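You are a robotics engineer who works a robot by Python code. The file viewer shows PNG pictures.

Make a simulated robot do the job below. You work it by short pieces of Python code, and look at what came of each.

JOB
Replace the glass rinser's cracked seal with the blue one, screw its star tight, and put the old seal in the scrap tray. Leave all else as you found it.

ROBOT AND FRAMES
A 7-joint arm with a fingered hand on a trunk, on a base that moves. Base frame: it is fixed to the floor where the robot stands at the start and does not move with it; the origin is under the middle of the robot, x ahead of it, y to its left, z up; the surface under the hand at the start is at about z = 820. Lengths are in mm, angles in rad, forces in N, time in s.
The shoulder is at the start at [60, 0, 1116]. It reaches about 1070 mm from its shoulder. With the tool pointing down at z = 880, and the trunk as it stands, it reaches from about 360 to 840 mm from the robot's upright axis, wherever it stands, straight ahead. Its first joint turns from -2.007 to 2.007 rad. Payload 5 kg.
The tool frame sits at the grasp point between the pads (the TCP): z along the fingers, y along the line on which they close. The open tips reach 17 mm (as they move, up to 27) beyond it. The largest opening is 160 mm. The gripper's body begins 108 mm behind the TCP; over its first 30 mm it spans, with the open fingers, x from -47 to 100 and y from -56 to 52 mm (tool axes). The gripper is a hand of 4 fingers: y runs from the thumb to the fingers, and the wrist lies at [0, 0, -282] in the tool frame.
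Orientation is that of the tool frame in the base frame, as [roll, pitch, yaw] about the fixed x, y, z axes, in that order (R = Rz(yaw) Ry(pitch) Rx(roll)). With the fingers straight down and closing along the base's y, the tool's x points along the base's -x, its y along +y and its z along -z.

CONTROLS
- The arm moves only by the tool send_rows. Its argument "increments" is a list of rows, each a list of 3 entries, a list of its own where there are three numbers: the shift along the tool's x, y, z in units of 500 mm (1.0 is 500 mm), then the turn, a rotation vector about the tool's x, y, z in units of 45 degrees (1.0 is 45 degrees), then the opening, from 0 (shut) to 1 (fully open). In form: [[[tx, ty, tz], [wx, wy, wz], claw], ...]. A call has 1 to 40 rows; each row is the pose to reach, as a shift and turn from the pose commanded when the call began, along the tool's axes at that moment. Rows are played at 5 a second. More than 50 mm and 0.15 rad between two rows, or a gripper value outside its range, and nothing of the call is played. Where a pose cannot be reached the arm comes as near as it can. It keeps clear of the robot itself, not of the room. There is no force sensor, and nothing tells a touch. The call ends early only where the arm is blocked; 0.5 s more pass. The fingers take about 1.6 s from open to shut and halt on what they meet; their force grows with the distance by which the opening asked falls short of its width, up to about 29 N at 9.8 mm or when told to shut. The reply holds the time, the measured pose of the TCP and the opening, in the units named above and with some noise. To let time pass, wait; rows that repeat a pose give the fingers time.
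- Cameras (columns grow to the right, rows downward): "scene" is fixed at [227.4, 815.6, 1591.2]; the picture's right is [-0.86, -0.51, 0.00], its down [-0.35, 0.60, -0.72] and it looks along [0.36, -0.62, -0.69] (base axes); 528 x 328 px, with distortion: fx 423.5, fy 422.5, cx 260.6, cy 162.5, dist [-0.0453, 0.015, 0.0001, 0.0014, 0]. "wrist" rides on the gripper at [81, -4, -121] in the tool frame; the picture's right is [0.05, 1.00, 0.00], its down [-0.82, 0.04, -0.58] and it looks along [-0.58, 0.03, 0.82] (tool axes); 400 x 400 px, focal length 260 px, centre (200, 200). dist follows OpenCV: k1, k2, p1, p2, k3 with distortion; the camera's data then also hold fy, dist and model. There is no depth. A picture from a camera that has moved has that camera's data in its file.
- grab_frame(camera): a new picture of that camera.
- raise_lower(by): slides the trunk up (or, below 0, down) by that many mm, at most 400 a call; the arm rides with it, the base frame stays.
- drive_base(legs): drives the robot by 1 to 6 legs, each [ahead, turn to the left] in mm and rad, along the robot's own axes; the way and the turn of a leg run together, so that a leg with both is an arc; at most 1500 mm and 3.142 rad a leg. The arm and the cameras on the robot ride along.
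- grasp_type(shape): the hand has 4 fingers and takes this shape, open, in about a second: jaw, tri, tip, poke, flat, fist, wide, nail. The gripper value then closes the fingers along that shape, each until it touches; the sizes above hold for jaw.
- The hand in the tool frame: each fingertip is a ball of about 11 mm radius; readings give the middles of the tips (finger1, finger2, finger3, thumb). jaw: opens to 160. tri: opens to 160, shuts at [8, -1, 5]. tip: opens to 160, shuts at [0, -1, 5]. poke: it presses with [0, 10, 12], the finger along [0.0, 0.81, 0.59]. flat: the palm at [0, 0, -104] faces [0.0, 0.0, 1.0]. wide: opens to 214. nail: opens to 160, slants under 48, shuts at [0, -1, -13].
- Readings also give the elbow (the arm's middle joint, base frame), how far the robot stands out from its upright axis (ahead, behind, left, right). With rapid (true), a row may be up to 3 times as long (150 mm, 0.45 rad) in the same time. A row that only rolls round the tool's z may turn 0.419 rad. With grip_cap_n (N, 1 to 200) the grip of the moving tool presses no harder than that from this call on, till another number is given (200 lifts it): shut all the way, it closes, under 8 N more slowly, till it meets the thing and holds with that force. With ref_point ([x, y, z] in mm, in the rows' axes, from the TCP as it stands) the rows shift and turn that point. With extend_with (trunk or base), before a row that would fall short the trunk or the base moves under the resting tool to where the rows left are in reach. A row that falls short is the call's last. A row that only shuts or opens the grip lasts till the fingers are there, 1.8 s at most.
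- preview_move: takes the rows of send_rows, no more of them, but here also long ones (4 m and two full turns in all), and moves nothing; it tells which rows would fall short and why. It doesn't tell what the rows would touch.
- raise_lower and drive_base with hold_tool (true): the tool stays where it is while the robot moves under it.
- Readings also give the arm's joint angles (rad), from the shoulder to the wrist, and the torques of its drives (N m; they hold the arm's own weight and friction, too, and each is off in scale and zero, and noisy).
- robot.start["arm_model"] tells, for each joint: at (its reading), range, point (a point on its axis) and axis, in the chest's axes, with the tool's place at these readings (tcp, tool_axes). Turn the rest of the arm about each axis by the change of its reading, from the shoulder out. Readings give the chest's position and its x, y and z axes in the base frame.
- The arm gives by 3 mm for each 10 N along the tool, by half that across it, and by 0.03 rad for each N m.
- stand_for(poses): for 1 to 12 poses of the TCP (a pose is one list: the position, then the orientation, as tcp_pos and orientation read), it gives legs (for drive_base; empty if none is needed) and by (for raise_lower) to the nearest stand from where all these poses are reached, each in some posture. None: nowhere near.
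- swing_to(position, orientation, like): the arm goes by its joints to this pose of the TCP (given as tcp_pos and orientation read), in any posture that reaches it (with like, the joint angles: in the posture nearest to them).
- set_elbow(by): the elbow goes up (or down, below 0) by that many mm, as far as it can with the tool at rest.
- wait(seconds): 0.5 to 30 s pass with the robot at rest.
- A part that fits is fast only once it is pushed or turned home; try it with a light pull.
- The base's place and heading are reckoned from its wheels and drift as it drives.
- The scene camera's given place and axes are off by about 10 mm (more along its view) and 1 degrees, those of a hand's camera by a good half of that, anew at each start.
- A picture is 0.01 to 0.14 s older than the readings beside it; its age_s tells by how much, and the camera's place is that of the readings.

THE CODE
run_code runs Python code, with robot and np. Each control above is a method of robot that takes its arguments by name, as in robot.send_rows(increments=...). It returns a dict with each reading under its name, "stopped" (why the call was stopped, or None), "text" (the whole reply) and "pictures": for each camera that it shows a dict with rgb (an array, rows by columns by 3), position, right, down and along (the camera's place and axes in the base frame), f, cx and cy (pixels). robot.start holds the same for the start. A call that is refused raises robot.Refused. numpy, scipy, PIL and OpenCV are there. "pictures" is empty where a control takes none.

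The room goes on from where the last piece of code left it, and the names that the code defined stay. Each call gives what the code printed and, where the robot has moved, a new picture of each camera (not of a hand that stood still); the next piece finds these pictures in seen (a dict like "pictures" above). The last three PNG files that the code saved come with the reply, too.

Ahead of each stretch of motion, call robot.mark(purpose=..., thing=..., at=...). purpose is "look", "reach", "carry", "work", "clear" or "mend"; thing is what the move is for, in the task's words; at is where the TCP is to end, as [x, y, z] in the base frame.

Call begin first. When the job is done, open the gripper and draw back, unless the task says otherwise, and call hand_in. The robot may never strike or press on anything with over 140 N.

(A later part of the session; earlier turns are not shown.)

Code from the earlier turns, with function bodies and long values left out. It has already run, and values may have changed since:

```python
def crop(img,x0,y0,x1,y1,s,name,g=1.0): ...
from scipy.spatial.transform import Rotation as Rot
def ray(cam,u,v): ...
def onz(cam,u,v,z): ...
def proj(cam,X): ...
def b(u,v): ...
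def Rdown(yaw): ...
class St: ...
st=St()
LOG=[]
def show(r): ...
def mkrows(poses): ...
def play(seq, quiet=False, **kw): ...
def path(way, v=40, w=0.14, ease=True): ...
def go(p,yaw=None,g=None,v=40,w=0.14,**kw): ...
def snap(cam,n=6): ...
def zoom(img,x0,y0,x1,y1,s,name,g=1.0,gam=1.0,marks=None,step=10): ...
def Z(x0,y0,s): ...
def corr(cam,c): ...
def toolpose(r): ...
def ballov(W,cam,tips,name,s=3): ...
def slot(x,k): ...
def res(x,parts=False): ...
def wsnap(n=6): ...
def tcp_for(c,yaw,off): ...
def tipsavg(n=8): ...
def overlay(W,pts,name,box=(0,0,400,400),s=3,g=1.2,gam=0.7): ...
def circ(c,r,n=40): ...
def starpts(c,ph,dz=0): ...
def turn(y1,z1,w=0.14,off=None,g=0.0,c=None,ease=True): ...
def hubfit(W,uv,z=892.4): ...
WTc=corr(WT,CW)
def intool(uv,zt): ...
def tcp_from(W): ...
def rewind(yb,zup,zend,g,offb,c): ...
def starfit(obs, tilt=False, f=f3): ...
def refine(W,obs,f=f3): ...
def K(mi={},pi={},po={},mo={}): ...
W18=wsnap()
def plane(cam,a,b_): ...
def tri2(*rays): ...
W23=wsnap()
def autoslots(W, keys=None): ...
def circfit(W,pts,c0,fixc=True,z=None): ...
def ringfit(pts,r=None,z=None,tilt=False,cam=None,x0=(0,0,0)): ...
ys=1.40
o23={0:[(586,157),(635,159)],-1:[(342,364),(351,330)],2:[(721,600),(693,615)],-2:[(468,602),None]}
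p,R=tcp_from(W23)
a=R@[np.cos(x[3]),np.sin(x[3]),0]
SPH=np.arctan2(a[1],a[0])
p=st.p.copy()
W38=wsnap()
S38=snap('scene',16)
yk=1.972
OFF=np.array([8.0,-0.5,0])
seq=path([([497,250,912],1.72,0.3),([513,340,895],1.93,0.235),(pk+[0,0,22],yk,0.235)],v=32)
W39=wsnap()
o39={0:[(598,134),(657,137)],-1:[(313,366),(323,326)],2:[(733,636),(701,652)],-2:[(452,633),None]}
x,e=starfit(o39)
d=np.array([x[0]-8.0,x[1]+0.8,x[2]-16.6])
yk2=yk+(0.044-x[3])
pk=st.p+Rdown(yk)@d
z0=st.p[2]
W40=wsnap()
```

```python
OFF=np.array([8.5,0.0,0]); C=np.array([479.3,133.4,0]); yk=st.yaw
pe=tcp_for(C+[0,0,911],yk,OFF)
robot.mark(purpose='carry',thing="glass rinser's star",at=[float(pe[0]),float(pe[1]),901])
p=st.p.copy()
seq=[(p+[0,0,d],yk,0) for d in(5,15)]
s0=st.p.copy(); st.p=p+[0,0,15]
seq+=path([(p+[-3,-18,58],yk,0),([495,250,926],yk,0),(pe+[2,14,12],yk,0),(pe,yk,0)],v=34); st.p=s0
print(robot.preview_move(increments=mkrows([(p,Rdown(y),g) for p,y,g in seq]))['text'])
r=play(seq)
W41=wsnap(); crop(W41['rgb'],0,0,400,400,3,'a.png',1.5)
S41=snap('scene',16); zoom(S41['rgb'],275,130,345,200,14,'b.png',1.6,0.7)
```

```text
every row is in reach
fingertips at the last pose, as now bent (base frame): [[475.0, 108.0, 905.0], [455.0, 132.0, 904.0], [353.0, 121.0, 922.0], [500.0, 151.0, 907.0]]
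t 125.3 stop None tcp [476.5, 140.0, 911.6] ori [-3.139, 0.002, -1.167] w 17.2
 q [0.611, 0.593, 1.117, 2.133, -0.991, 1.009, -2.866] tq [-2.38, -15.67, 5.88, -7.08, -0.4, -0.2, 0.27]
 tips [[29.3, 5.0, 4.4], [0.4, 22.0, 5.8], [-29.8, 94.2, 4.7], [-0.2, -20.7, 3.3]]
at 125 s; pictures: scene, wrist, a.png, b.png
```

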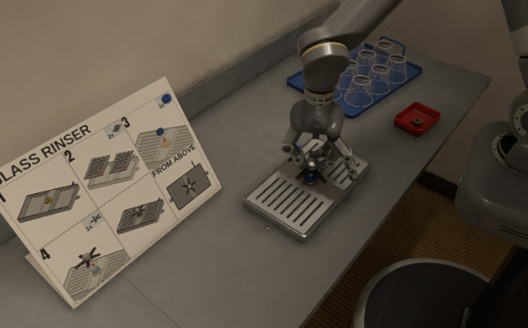

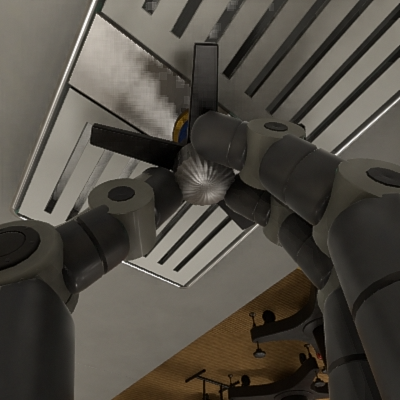

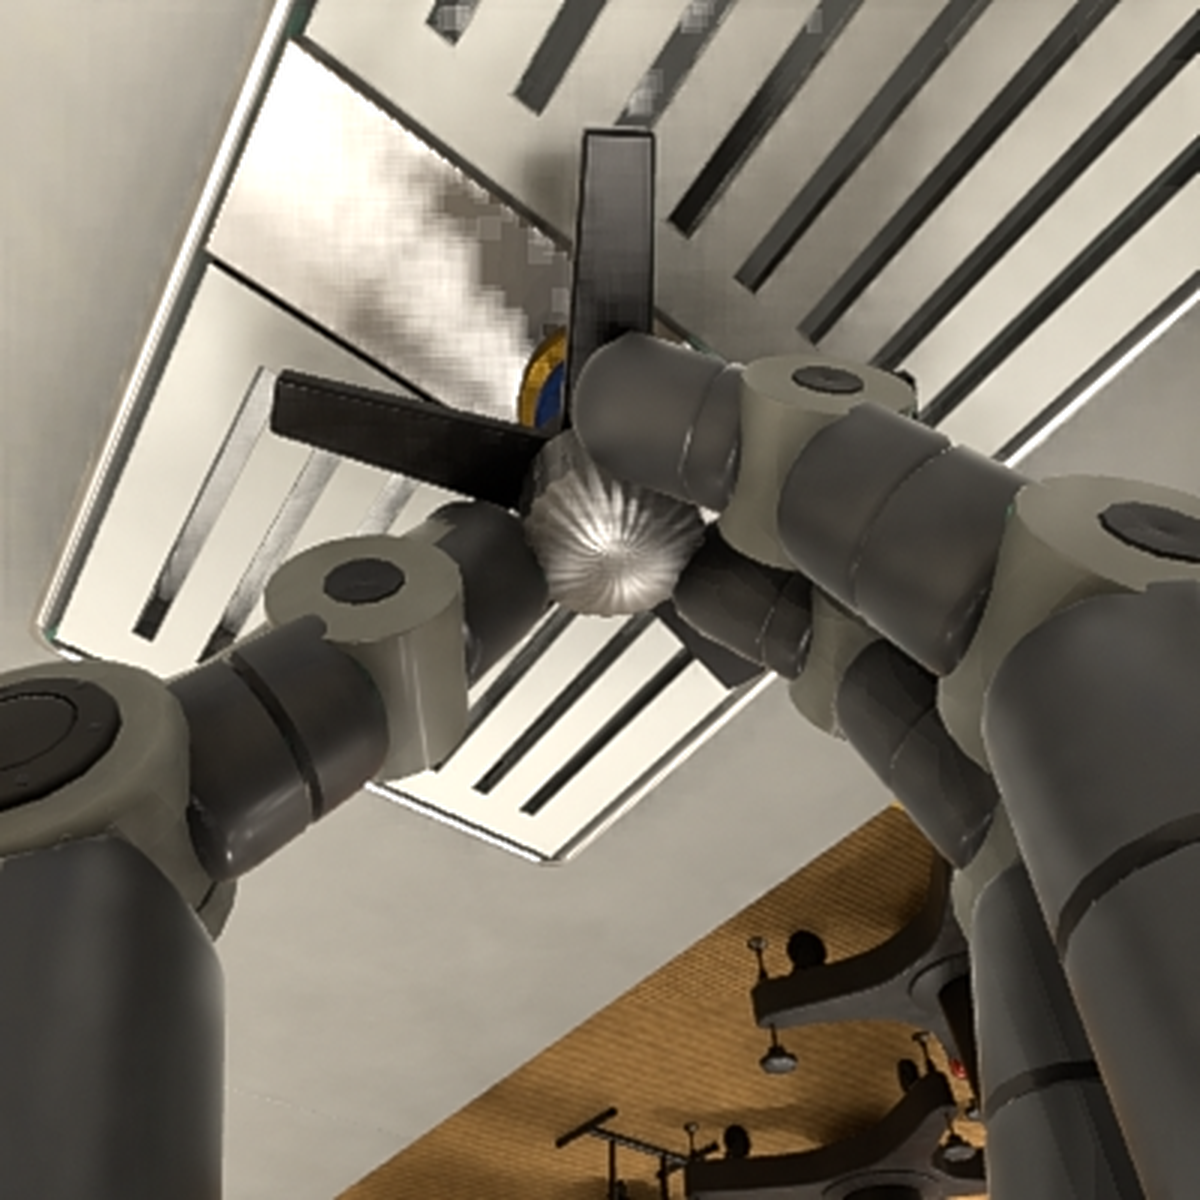

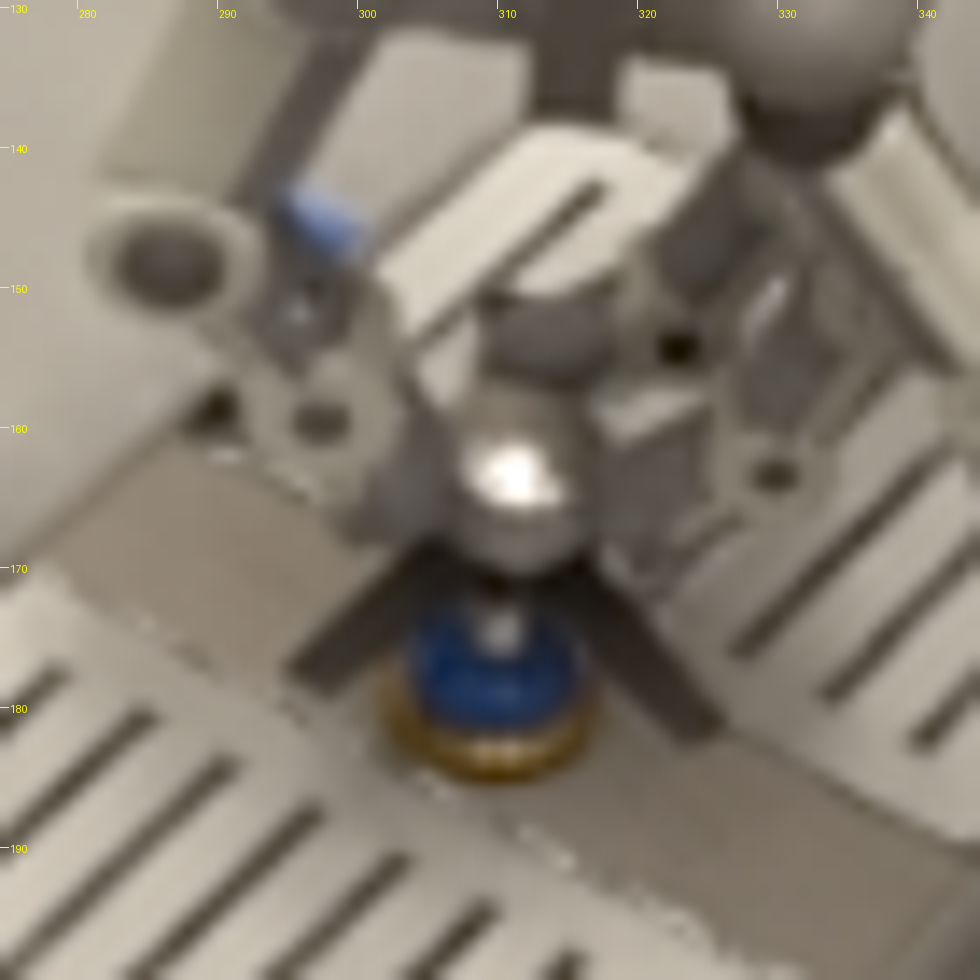

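```python
zoom(W41['rgb'],80,35,320,245,6,'a.png',1.3,0.6,step=20)
zoom(W18['rgb'],80,35,320,245,6,'b.png',1.3,0.6,step=20)
```

```text
at 125 s; pictures: a.png, b.png
```

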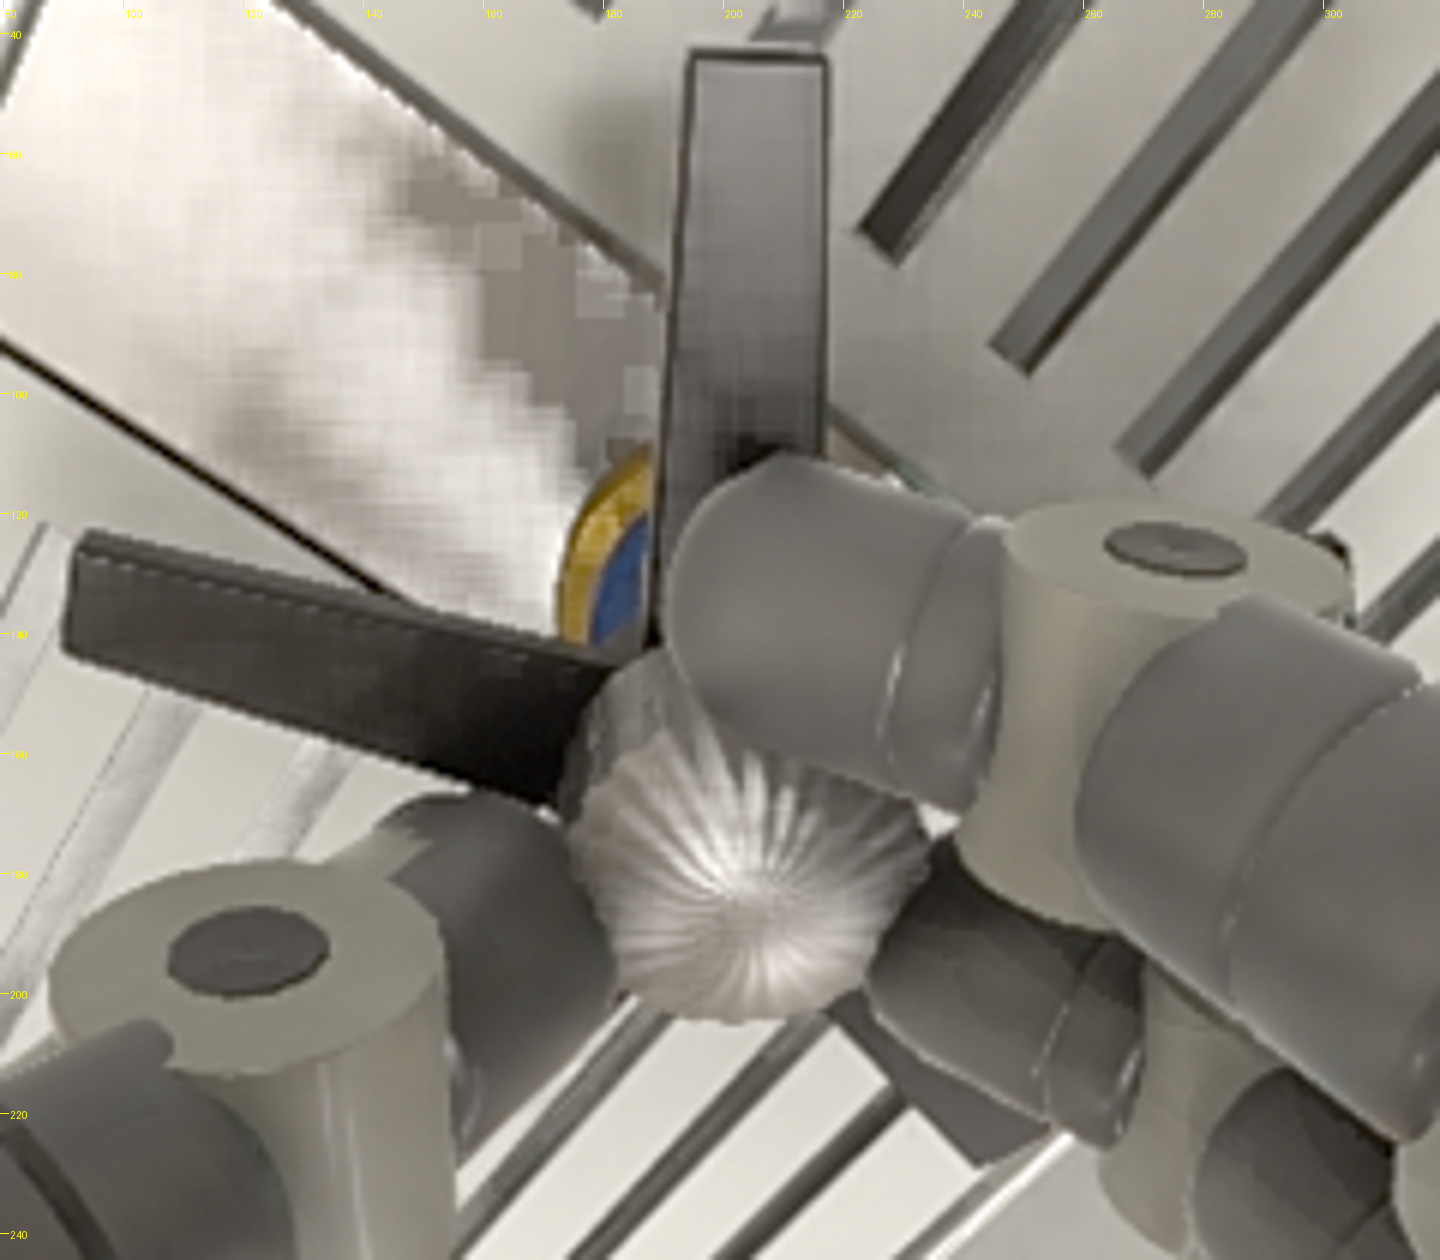

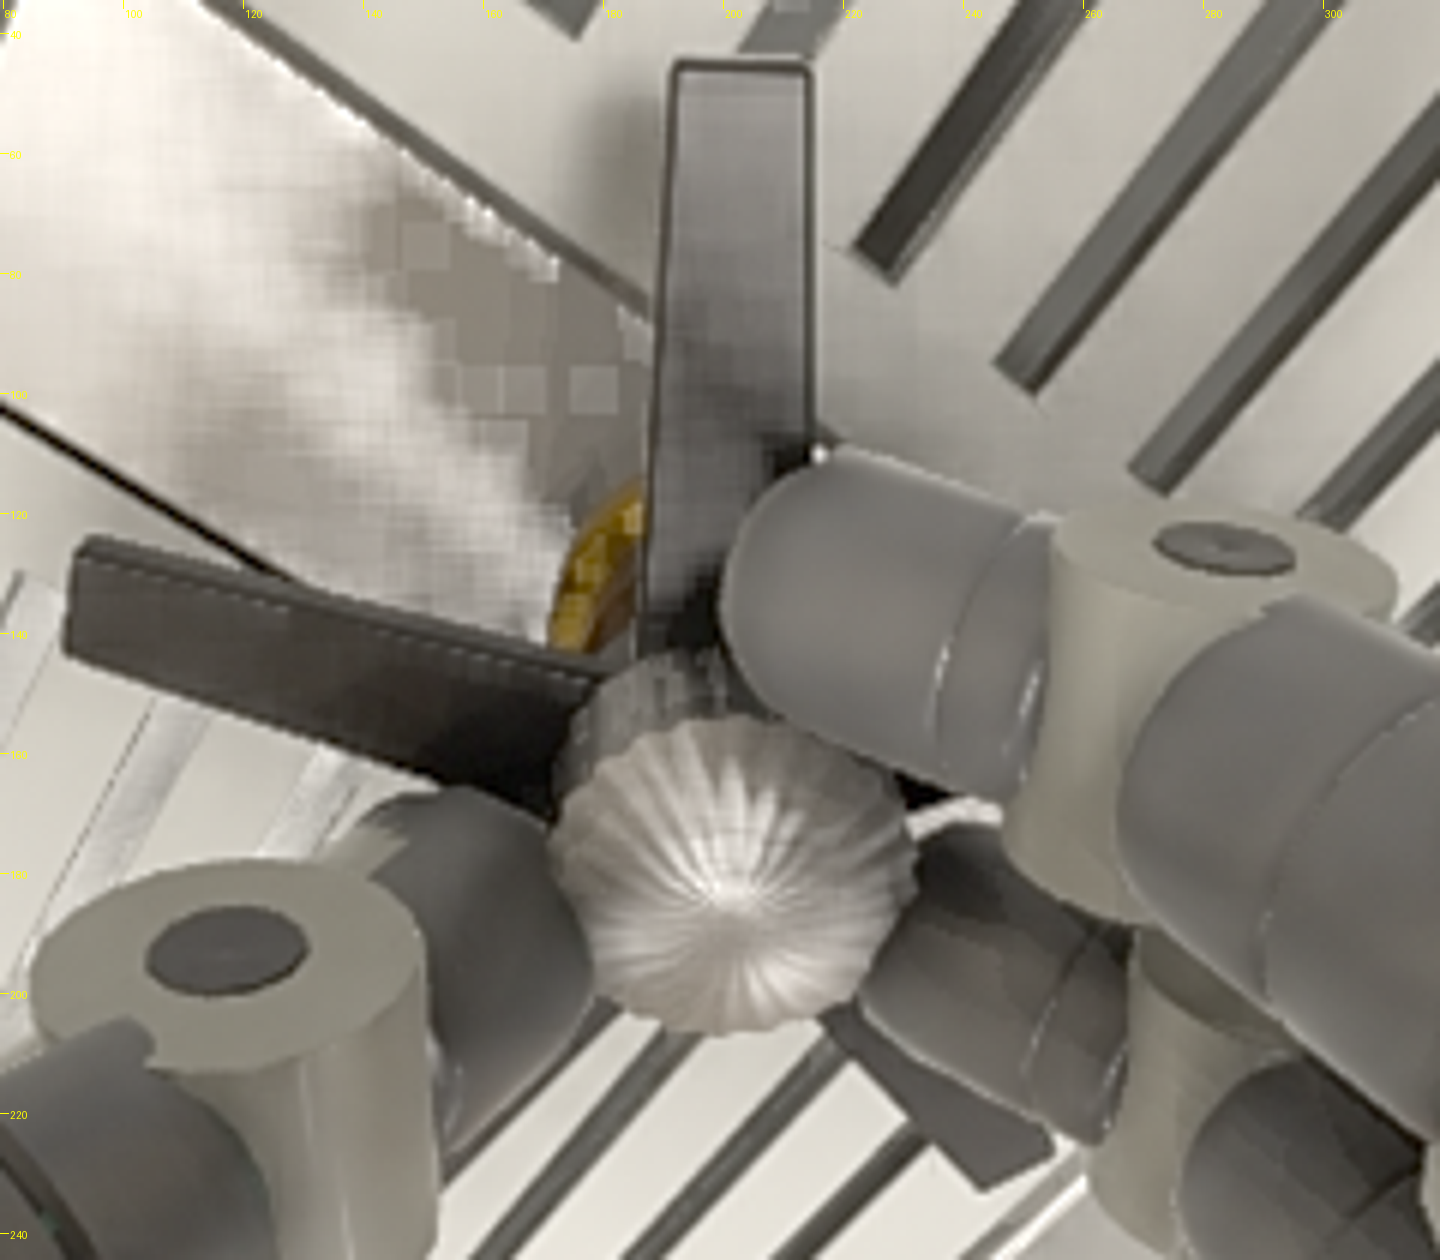

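```python
zq=Z(80,35,6)
o41={0:[(689,58),(829,62)],-1:[(63,651),(78,551)],2:[(1048,1128),(978,1167)],1:[(1347,552),None]}
xs,e=starfit(o41,True,zq); print(xs,e)
o41b={k:v for k,v in o41.items() if k!=1}; print(starfit(o41b,True,zq))
print('W18',starfit({0:[(672,68),(812,71)],-1:[(63,652),(79,556)],2:[(1057,1150),(984,1192)]},True,zq))
k41=K({8:(440,33),7:(527,103),5:(678,228),4:(744,284),3:(806,336)},{8:(271,371)},{8:(143,636),2:(481,791),1:(527,811)})
W41r,c,e=refine(W41,k41); print(c,e); p,R=tcp_from(W41r); print('tcp',p,'cmd',st.p,R[:,2])
Rt=Rot.from_rotvec([xs[4],xs[5],0]).as_matrix()
print('arm top',p+R@xs[:3],'underside',p+R@(xs[:3]+Rt@[0,0,11.5]),'axis',R@Rt[:,2])
print('hub centre pred',(proj(WTc,xs[:3]+Rt@[0,0,-15.7])[0]-[80,35]+.5)*6)
```

```text
[ 8.024  0.083 17.838 -0.016  0.087  0.022] 0.32768142195619965
(array([ 8.137,  0.093, 17.383, -0.017,  0.073,  0.039]), np.float64(0.3178625112971448))
W18 (array([ 7.599, -0.334, 16.19 , -0.028,  0.017,  0.028]), np.float64(0.38528033284066776))
[ 0.464 -0.563  0.863  0.    -0.002  0.001] 0.2799846683173535
tcp [477.159 140.475 912.145] cmd [475.974 141.222 911.   ] [ 0.002  0.002 -1.   ]
arm top [480.272 133.098 894.299] underside [481.316 133.285 882.848] axis [ 0.091  0.016 -0.996]
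hub centre pred [746.65  881.562]
at 125 s; pictures: none, as the robot has not moved
```

```python
def playR(poses,yaw,**kw):
    r=robot.send_rows(increments=mkrows(poses),**kw)
    st.p=np.array(poses[-1][0],float); st.R=poses[-1][1]; st.g=poses[-1][2]; st.yaw=yaw; st.last=r; LOG.append(r)
    if r['stopped']: print('STOPPED',r['text'])
    show(r); return r
TILT=np.array([0.082,0.026,0]); U=np.array([8.05,0.09,17.6])+Rot.from_rotvec(TILT).apply([0,0,11.5])
def spose(c,yaw,k=1.0):
    R=Rdown(yaw)@Rot.from_rotvec(-TILT*k).as_matrix(); return (np.array(c,float)-R@U,R,0.0)
cur=st.p+st.R@U; tgt=np.array([479.9,133.3,877.5])-[1.0,-0.6,1.0]; print(cur,tgt)
poses=[spose(cur+(tgt-cur)*k,yk,k) for k in(0.3,0.7,1.0)]
print(robot.preview_move(increments=mkrows(poses))['text'])
r=playR(poses,yk)
W42=wsnap(); crop(W42['rgb'],0,0,400,400,3,'a.png',1.5)
S42=snap('scene',16); zoom(S42['rgb'],275,130,345,200,14,'b.png',1.6,0.7)
```

```text
[480.025 133.873 881.943] [478.9 133.9 876.5]
every row is in reach
fingertips at the last pose, as now bent (base frame): [[484.0, 112.0, 901.0], [456.0, 133.0, 901.0], [379.0, 132.0, 909.0], [496.0, 150.0, 901.0]]
t 126.3 stop None tcp [477.9, 140.3, 906.5] ori [3.058, 0.023, -1.169] w 17.3
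 q [0.56, 0.658, 1.077, 2.059, -0.99, 1.117, -2.941] tq [-1.15, -18.51, 5.99, -6.73, -0.26, -0.25, 0.34]
 tips [[29.3, 5.0, 4.4], [0.4, 22.0, 5.8], [-29.8, 94.2, 4.7], [-0.2, -20.7, 3.3]]
at 126 s; pictures: scene, wrist, a.png, b.png
```

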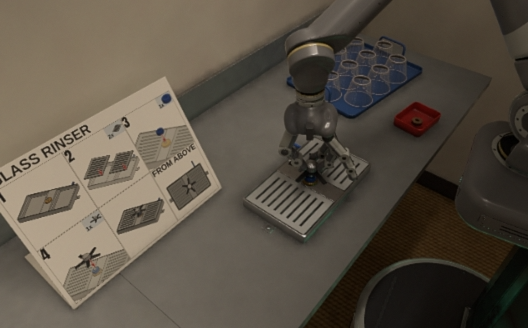

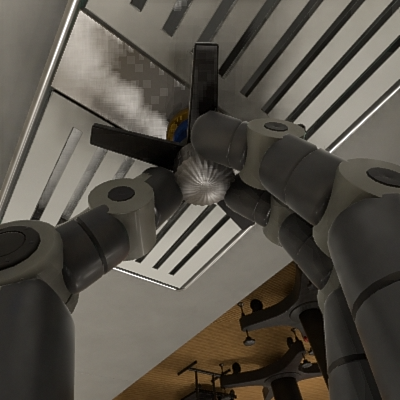

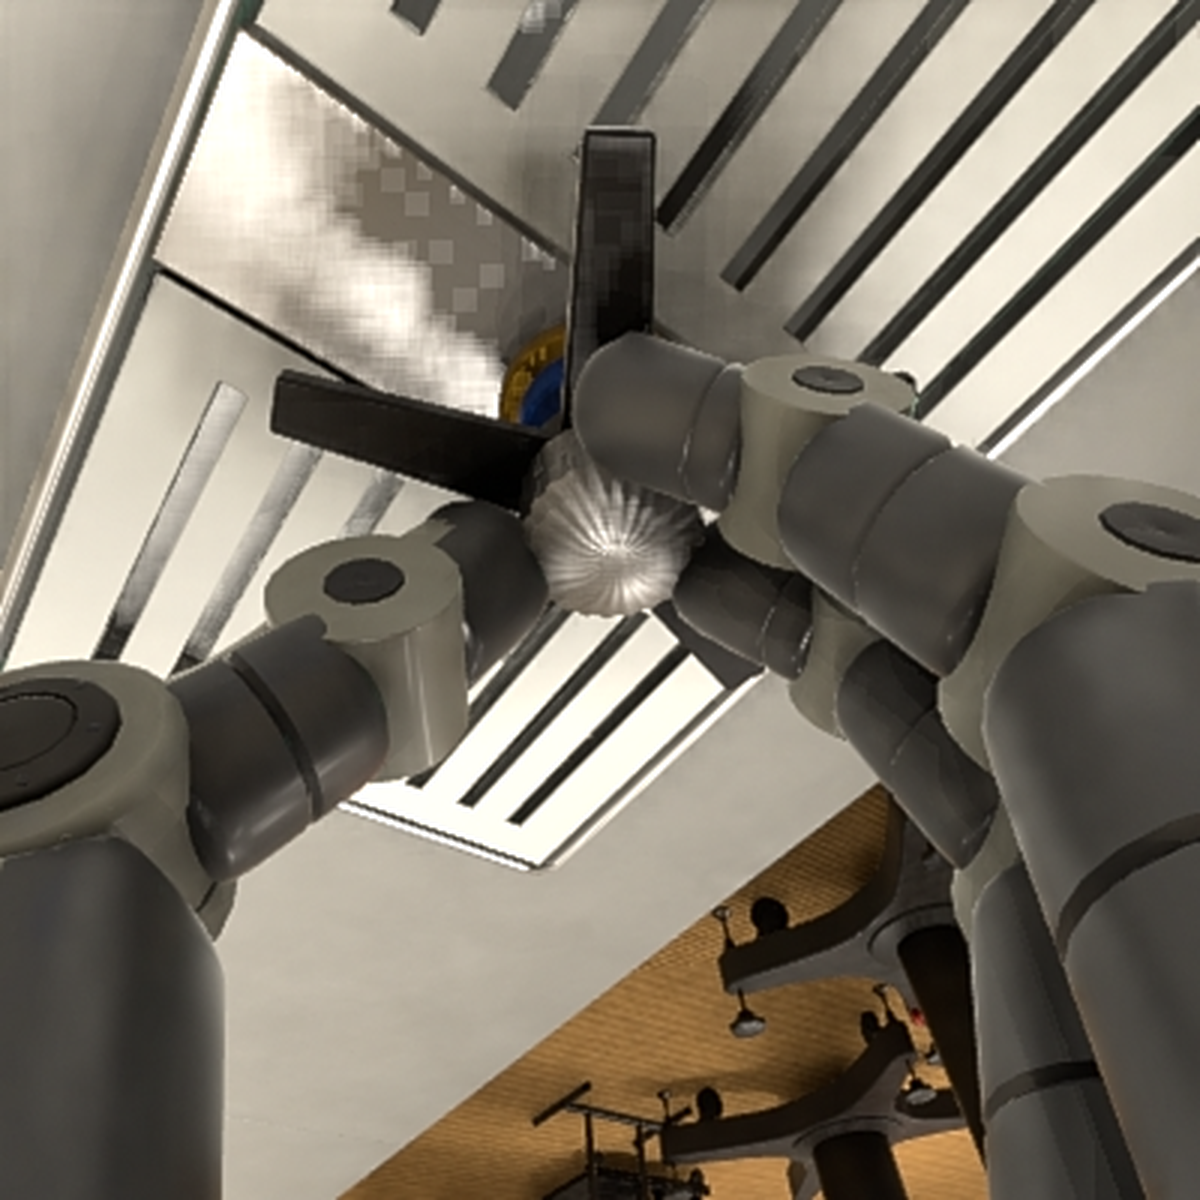

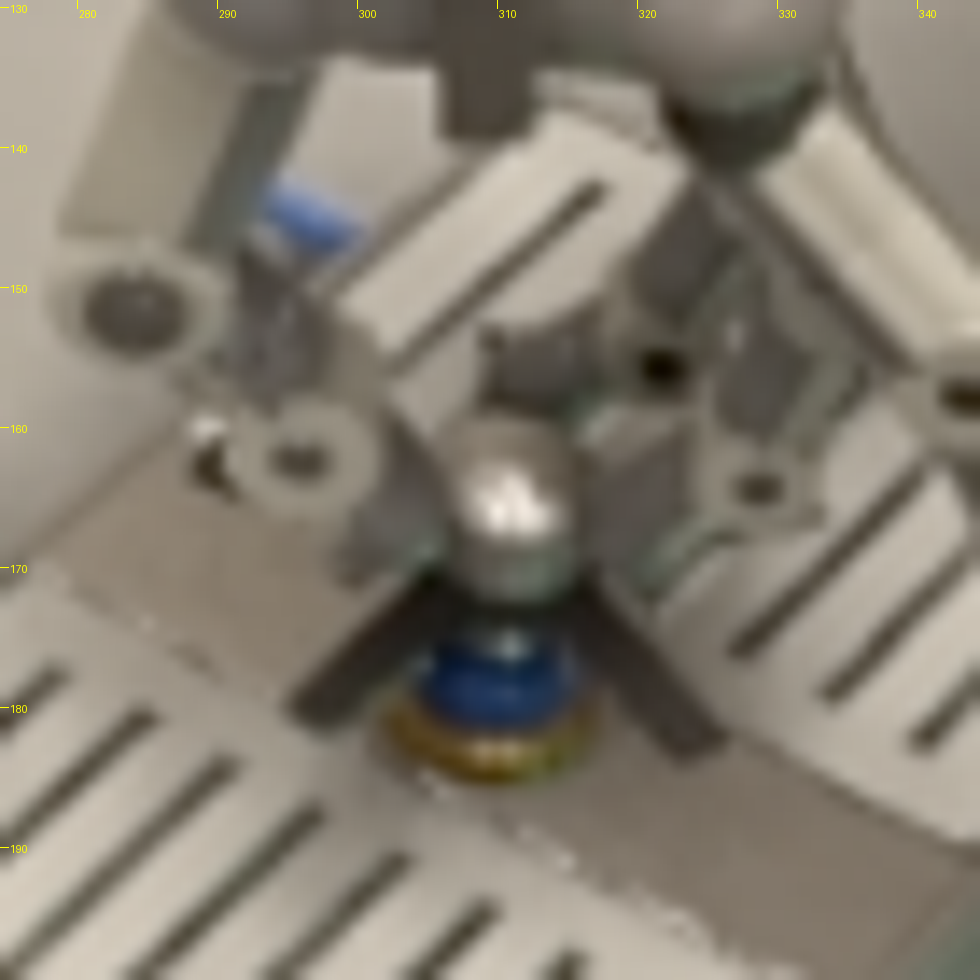

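```python
k42=K({8:(406,24),7:(501,98),4:(730,282),3:(794,334)},{8:(232,389)},{3:(417,784),2:(467,804),1:(514,822)})
W42r,c,e=refine(W42,k42); print(c,e); p,R=tcp_from(W42r)
und=p+R@U; print('underside',und,'axis',R@Rot.from_rotvec(TILT).as_matrix()[:,2])
err=np.array([479.9,133.25])-und[:2]; print(err)
assert np.abs(err).max()<2
cc=tgt.copy(); cc[:2]+=err; dz=und[2]-tgt[2]; print('dz',dz)
poses=[spose(np.r_[cc[:2],z-dz],yk) for z in(875.5,873.5,871.5,869.3)]
r=playR(poses,yk); print('cmd',st.p)
W43=wsnap(); crop(W43['rgb'],0,0,400,400,3,'a.png',1.5)
S43=snap('scene',16); zoom(S43['rgb'],275,130,345,200,14,'b.png',1.6,0.7)
```

```text
[ 0.985 -0.144  0.934  0.001 -0.003 -0.001] 0.3069668319186531
underside [479.963 133.05  876.321] axis [ 0.002 -0.001 -1.   ]
[-0.063  0.2  ]
dz -0.17921340556245013
t 127.5 stop None tcp [477.8, 142.6, 900.4] ori [3.057, 0.02, -1.17] w 17.3
 q [0.55, 0.665, 1.066, 2.061, -0.998, 1.108, -2.929] tq [-1.37, -17.47, 4.61, -5.67, -0.4, -0.3, 0.25]
 tips [[29.3, 5.0, 4.4], [0.4, 22.0, 5.8], [-29.8, 94.2, 4.7], [-0.2, -20.7, 3.3]]
cmd [477.284 141.688 898.716]
at 128 s; pictures: scene, wrist, a.png, b.png
```

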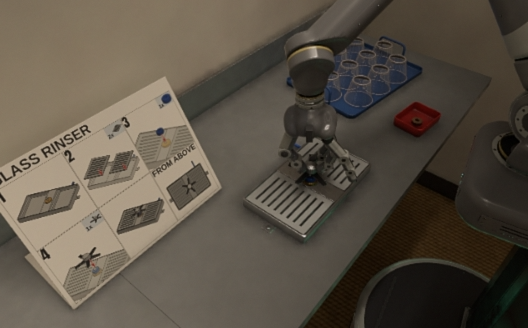

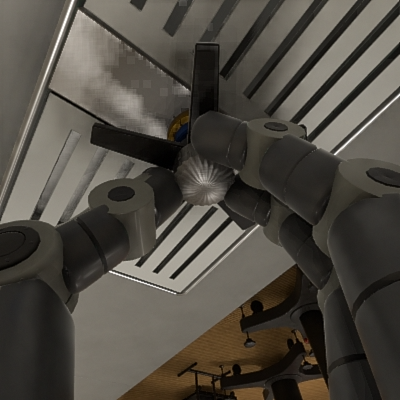

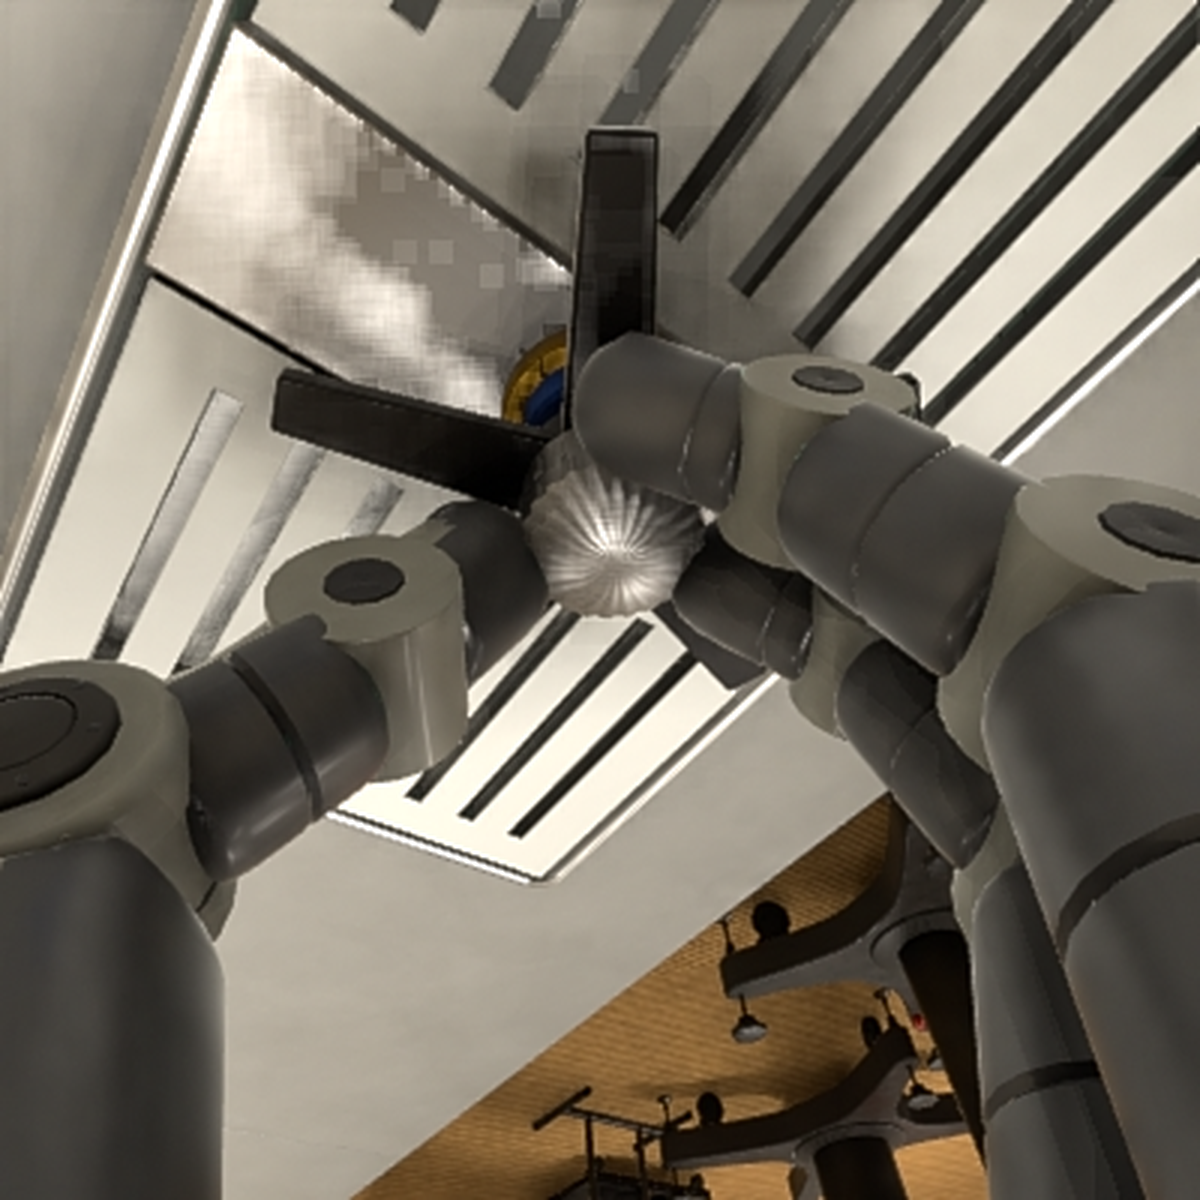

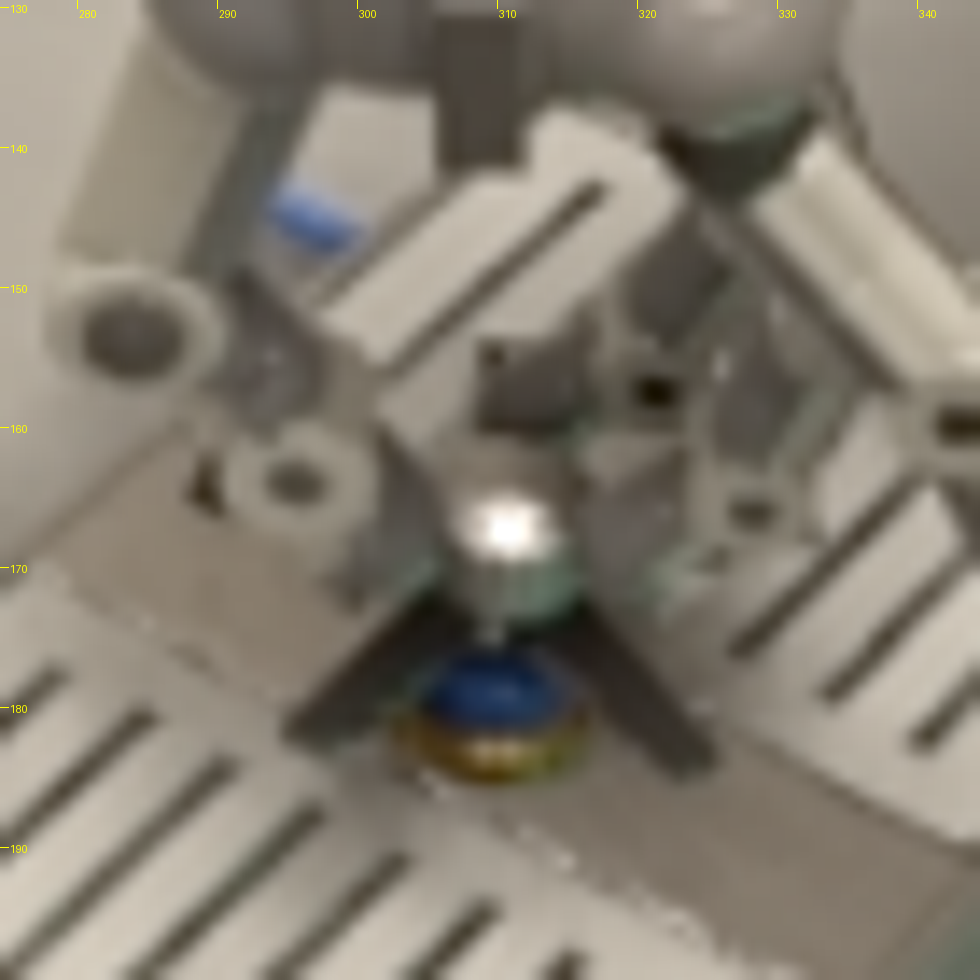

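```python
robot.mark(purpose='work',thing="glass rinser's star",at=[481,142,898])
c_a=np.r_[cc[:2],869.3]; c_b=np.array([479.4,133.4,868.4])
n=26; sp=np.ones(n); sp[0]=0.5; sp[-1]=0.6; t=np.cumsum(sp)/sp.sum(); y1=yk-3.5
poses=[]
for k in t:
    kt=np.clip((1-k)/0.4,0,1)
    poses.append(spose(c_a+(c_b-c_a)*k,yk+(y1-yk)*k,kt))
r=playR(poses,y1); print('cmd',st.p)
W44=wsnap(); crop(W44['rgb'],0,0,400,400,3,'a.png',1.5)
```

```text
t 133.0 stop None tcp [479.0, 125.8, 899.1] ori [3.136, 0.001, 1.62] w 17.7
 q [0.04, 0.358, 0.372, 2.149, -0.41, 0.771, 0.227] tq [-0.73, -18.18, -0.68, -9.3, -0.91, -1.74, 0.4]
 tips [[29.8, 3.7, 4.0], [0.3, 21.0, 5.1], [-29.8, 94.2, 4.7], [0.1, -21.4, 2.2]]
cmd [480.615 125.096 897.457]
at 133 s; pictures: scene, wrist, a.png
```

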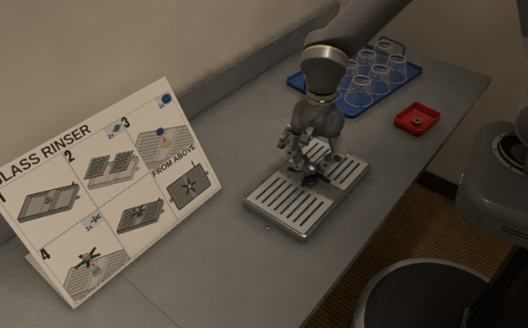

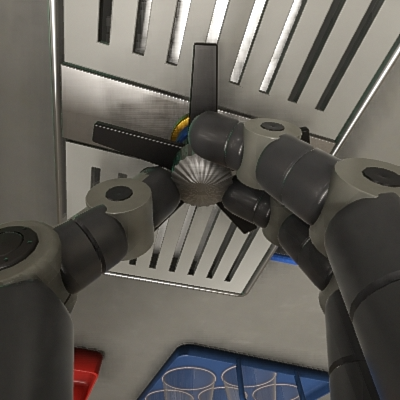

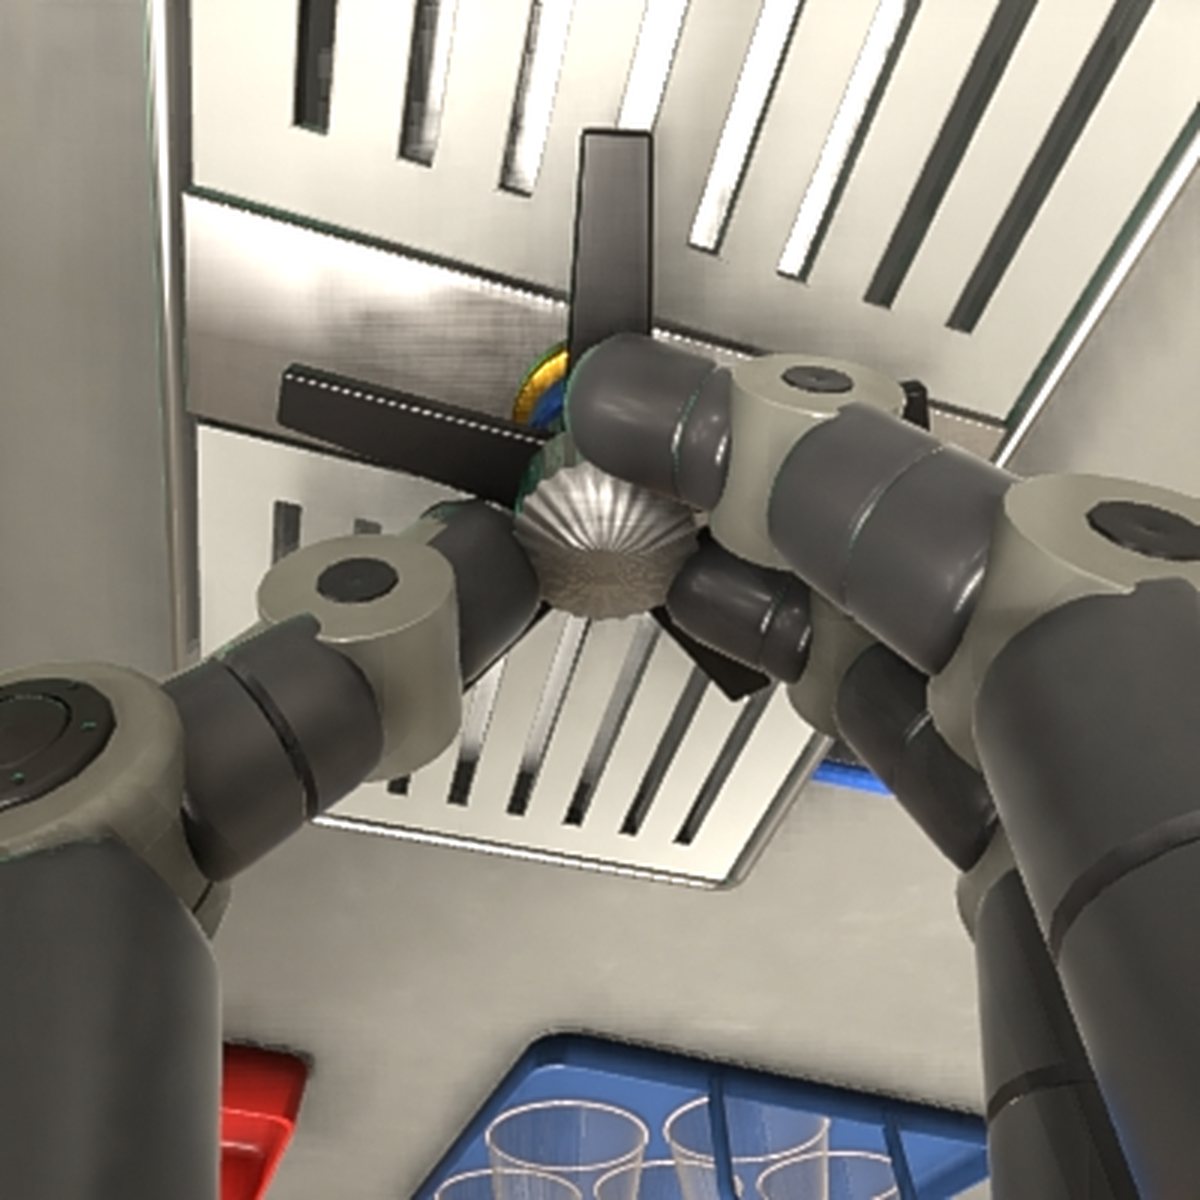

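```python
o44={0:[(583,132),(651,134)],-1:[(279,421),(288,372)],2:[(771,681),(737,700)],1:[(923,386),None]}
print(starfit(o44,True))
OFF=np.array([8.2,0.0,0]); C=np.array([479.4,133.3,0]); st.R=Rdown(st.yaw)
r=play(turn(-4.88,896.8,w=0.19)); print('cmd',st.p)
W45=wsnap(); crop(W45['rgb'],0,0,400,400,3,'a.png',1.5)
```

```text
(array([ 8.124,  0.333, 17.569, -0.025,  0.008, -0.008]), np.float64(0.35919015897073725))
t 137.2 stop None tcp [480.0, 140.6, 898.3] ori [3.139, 0.004, -1.742] w 17.6
 q [-0.96, 0.45, -0.735, 2.126, 0.243, 0.843, 3.011] tq [-2.03, -15.76, -4.26, -6.38, -0.26, -0.18, 0.28]
 tips [[29.4, 4.0, 5.6], [0.3, 21.0, 5.1], [-29.8, 94.2, 4.7], [0.1, -20.9, 2.9]]
cmd [480.768 141.385 896.8  ]
at 137 s; pictures: scene, wrist, a.png
```

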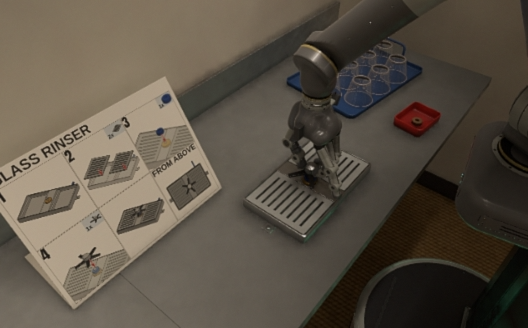

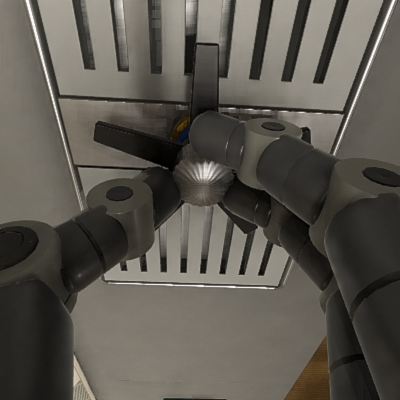

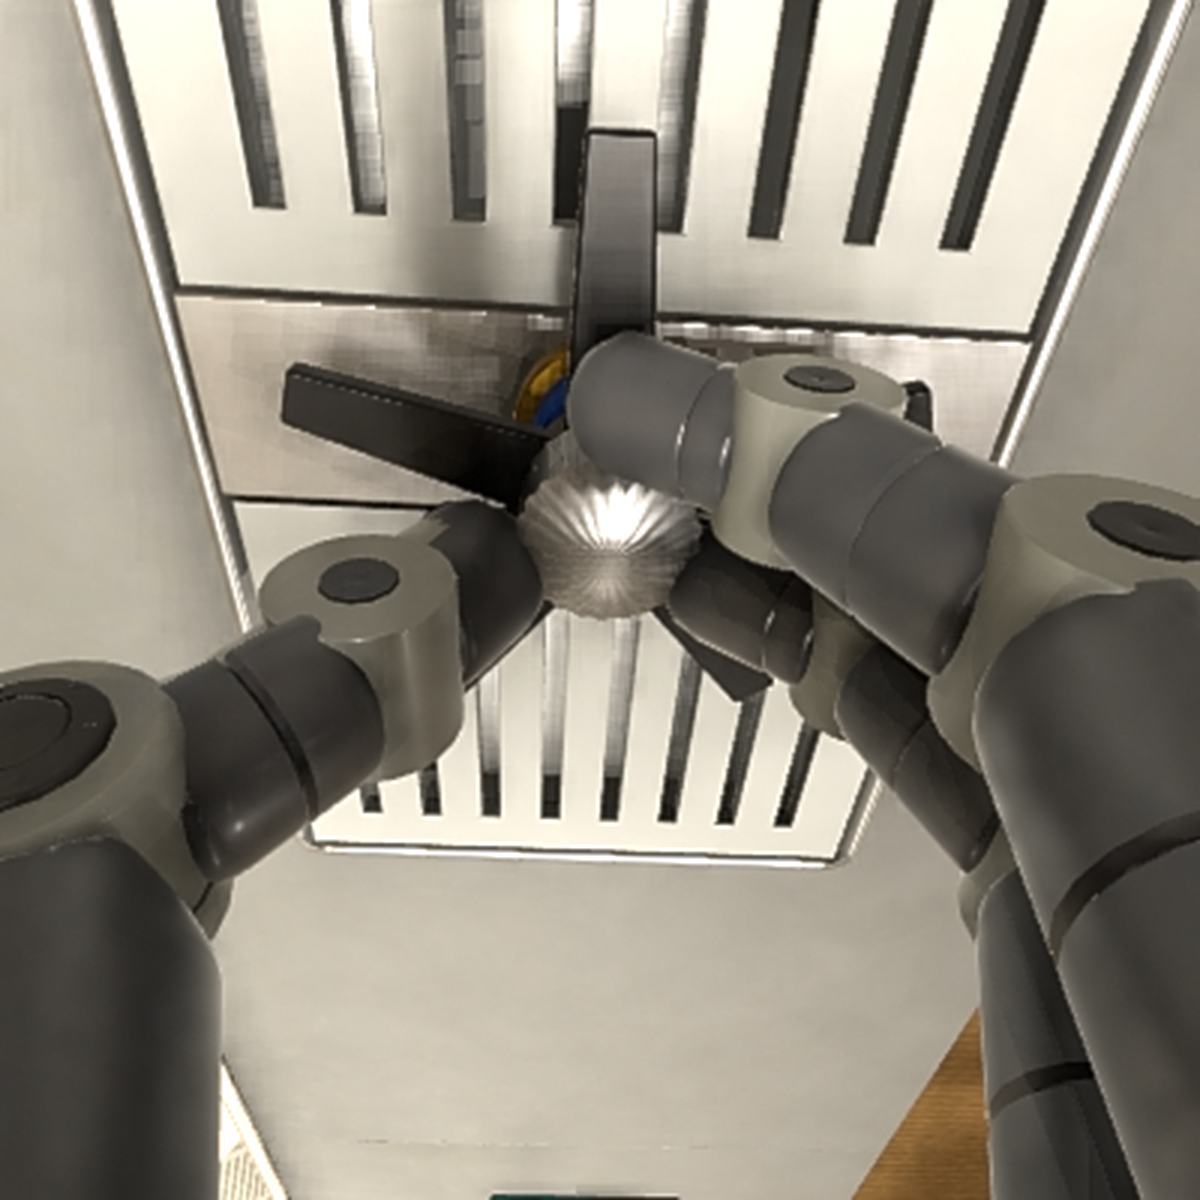

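```python
def height(W,o,k):
    Wr,c,e=refine(W,k); p,R=tcp_from(Wr); x,e2=starfit(o); a=R@[np.cos(x[3]),np.sin(x[3]),0]
    print('tcp',p,'star',p+R@x[:3],'in tool',x,'phase',round(np.arctan2(a[1],a[0]),3),round(e,2),round(e2,2)); return p+R@x[:3],x
o45={0:[(588,132),(656,134)],-1:[(281,419),(290,370)],2:[(773,681),(738,701)],1:[(926,387),None]}
k45=K({8:(269,207),7:(370,213),6:(470,219),3:(765,237),2:(861,243),1:(955,249)},{},{8:(372,812),7:(431,814),6:(491,816),5:(550,817),4:(609,819),3:(667,821),2:(725,823),1:(783,825)})
_=height(W45,o45,k45)
k43=K({8:(407,21),7:(503,98),5:(670,231),4:(739,288),3:(803,341)},{8:(228,397)},{3:(413,797),2:(466,817),1:(516,835)})
Wr,c,e=refine(W43,k43); p,R=tcp_from(Wr); print('at start',p+R@np.array([8.05,0.09,17.6]))
```

```text
tcp [482.184 141.171 897.771] star [480.099 133.295 880.306] in tool [ 8.236  0.702 17.41  -0.021] phase -1.717 0.14 0.42
at start [480.238 133.653 882.71 ]
at 137 s; pictures: none, as the robot has not moved
```

```python
def stroke_cw(armtop,phase_tool,yend=-4.88,dgoal=0.06,doturn=True,depth=16.0):
    global OFF
    yb=st.yaw+2*np.pi+(dgoal-phase_tool); zg=armtop+depth
    robot.mark(purpose='reach',thing="glass rinser's star",at=[float(v) for v in tcp_for(C+[0,0,zg],yb,[8,0,0])])
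    p=st.p.copy(); p[2]=max(st.last['tcp_pos'][2],zg)+0.7
    r=play([(p,st.yaw,0.27)],quiet=True)
    if r['fingertips'][0][1]<20 or r['grip_width']<30: r=play([(p,st.yaw,0.27)],quiet=True)
    print('open',r['grip_width'],r['fingertips'])
    OFF=np.array([8.3,-0.3,0])
    seq=rewind(yb,armtop+26.5,zg,0.27,OFF,C); seq=seq[:-3]+[(p_,y_,0.235) for p_,y_,g_ in seq[-3:]]
    r=play(seq); Wa=wsnap(3)
    r=play([(st.p,st.yaw,0.0)])
    robot.mark(purpose='work',thing="glass rinser's star",at=[float(v) for v in tcp_for(C+[0,0,zg-1.6],yend,OFF)])
    OFF=np.array([8.2,0.3,0])
    if doturn:
        r=play(turn(yend,zg-1.6,w=0.19)); print('cmd',st.p)
    return Wa,wsnap()
Wa,W46=stroke_cw(880.4,-0.021)
crop(Wa['rgb'],0,0,400,400,3,'a.png',1.5); crop(W46['rgb'],0,0,400,400,3,'b.png',1.5)
```

```text
open 43.7 [[29.8, 32.1, 6.2], [0.6, 31.6, 7.3], [-30.1, 124.1, -14.2], [0.1, -34.6, 3.5]]
t 144.4 stop None tcp [479.9, 140.7, 899.4] ori [-3.139, -0.002, -1.652] w 37.1
 q [0.122, 0.394, 0.508, 2.128, -0.511, 0.801, -2.679] tq [-1.94, -14.99, 1.24, -6.42, -0.33, -0.45, 0.27]
 tips [[30.6, 29.0, 6.5], [-0.5, 27.7, 4.4], [-30.1, 124.1, -14.2], [-0.1, -31.4, 4.3]]
t 145.5 stop None tcp [479.0, 140.0, 900.3] ori [3.136, -0.004, -1.652] w 22.0
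 q [0.124, 0.393, 0.511, 2.126, -0.51, 0.808, -2.684] tq [-1.4, -15.11, 0.26, -6.77, -0.7, -1.42, 0.18]
 tips [[30.2, 16.0, 6.9], [0.1, 25.3, 6.0], [-29.4, 125.0, -15.2], [0.2, -26.1, 5.0]]
t 152.9 stop None tcp [479.0, 141.6, 896.8] ori [3.132, -0.008, -1.735] w 16.3
 q [-1.154, 0.572, -0.981, 2.117, 0.414, 0.948, 2.81] tq [-0.71, -15.77, -7.02, -6.35, -0.26, -1.25, 0.36]
 tips [[30.0, 8.6, 7.1], [-0.2, 22.1, 6.1], [-30.7, 98.8, 3.1], [-0.1, -21.3, 2.0]]
cmd [481.064 141.335 894.8  ]
at 153 s; pictures: scene, wrist, a.png, b.png
```

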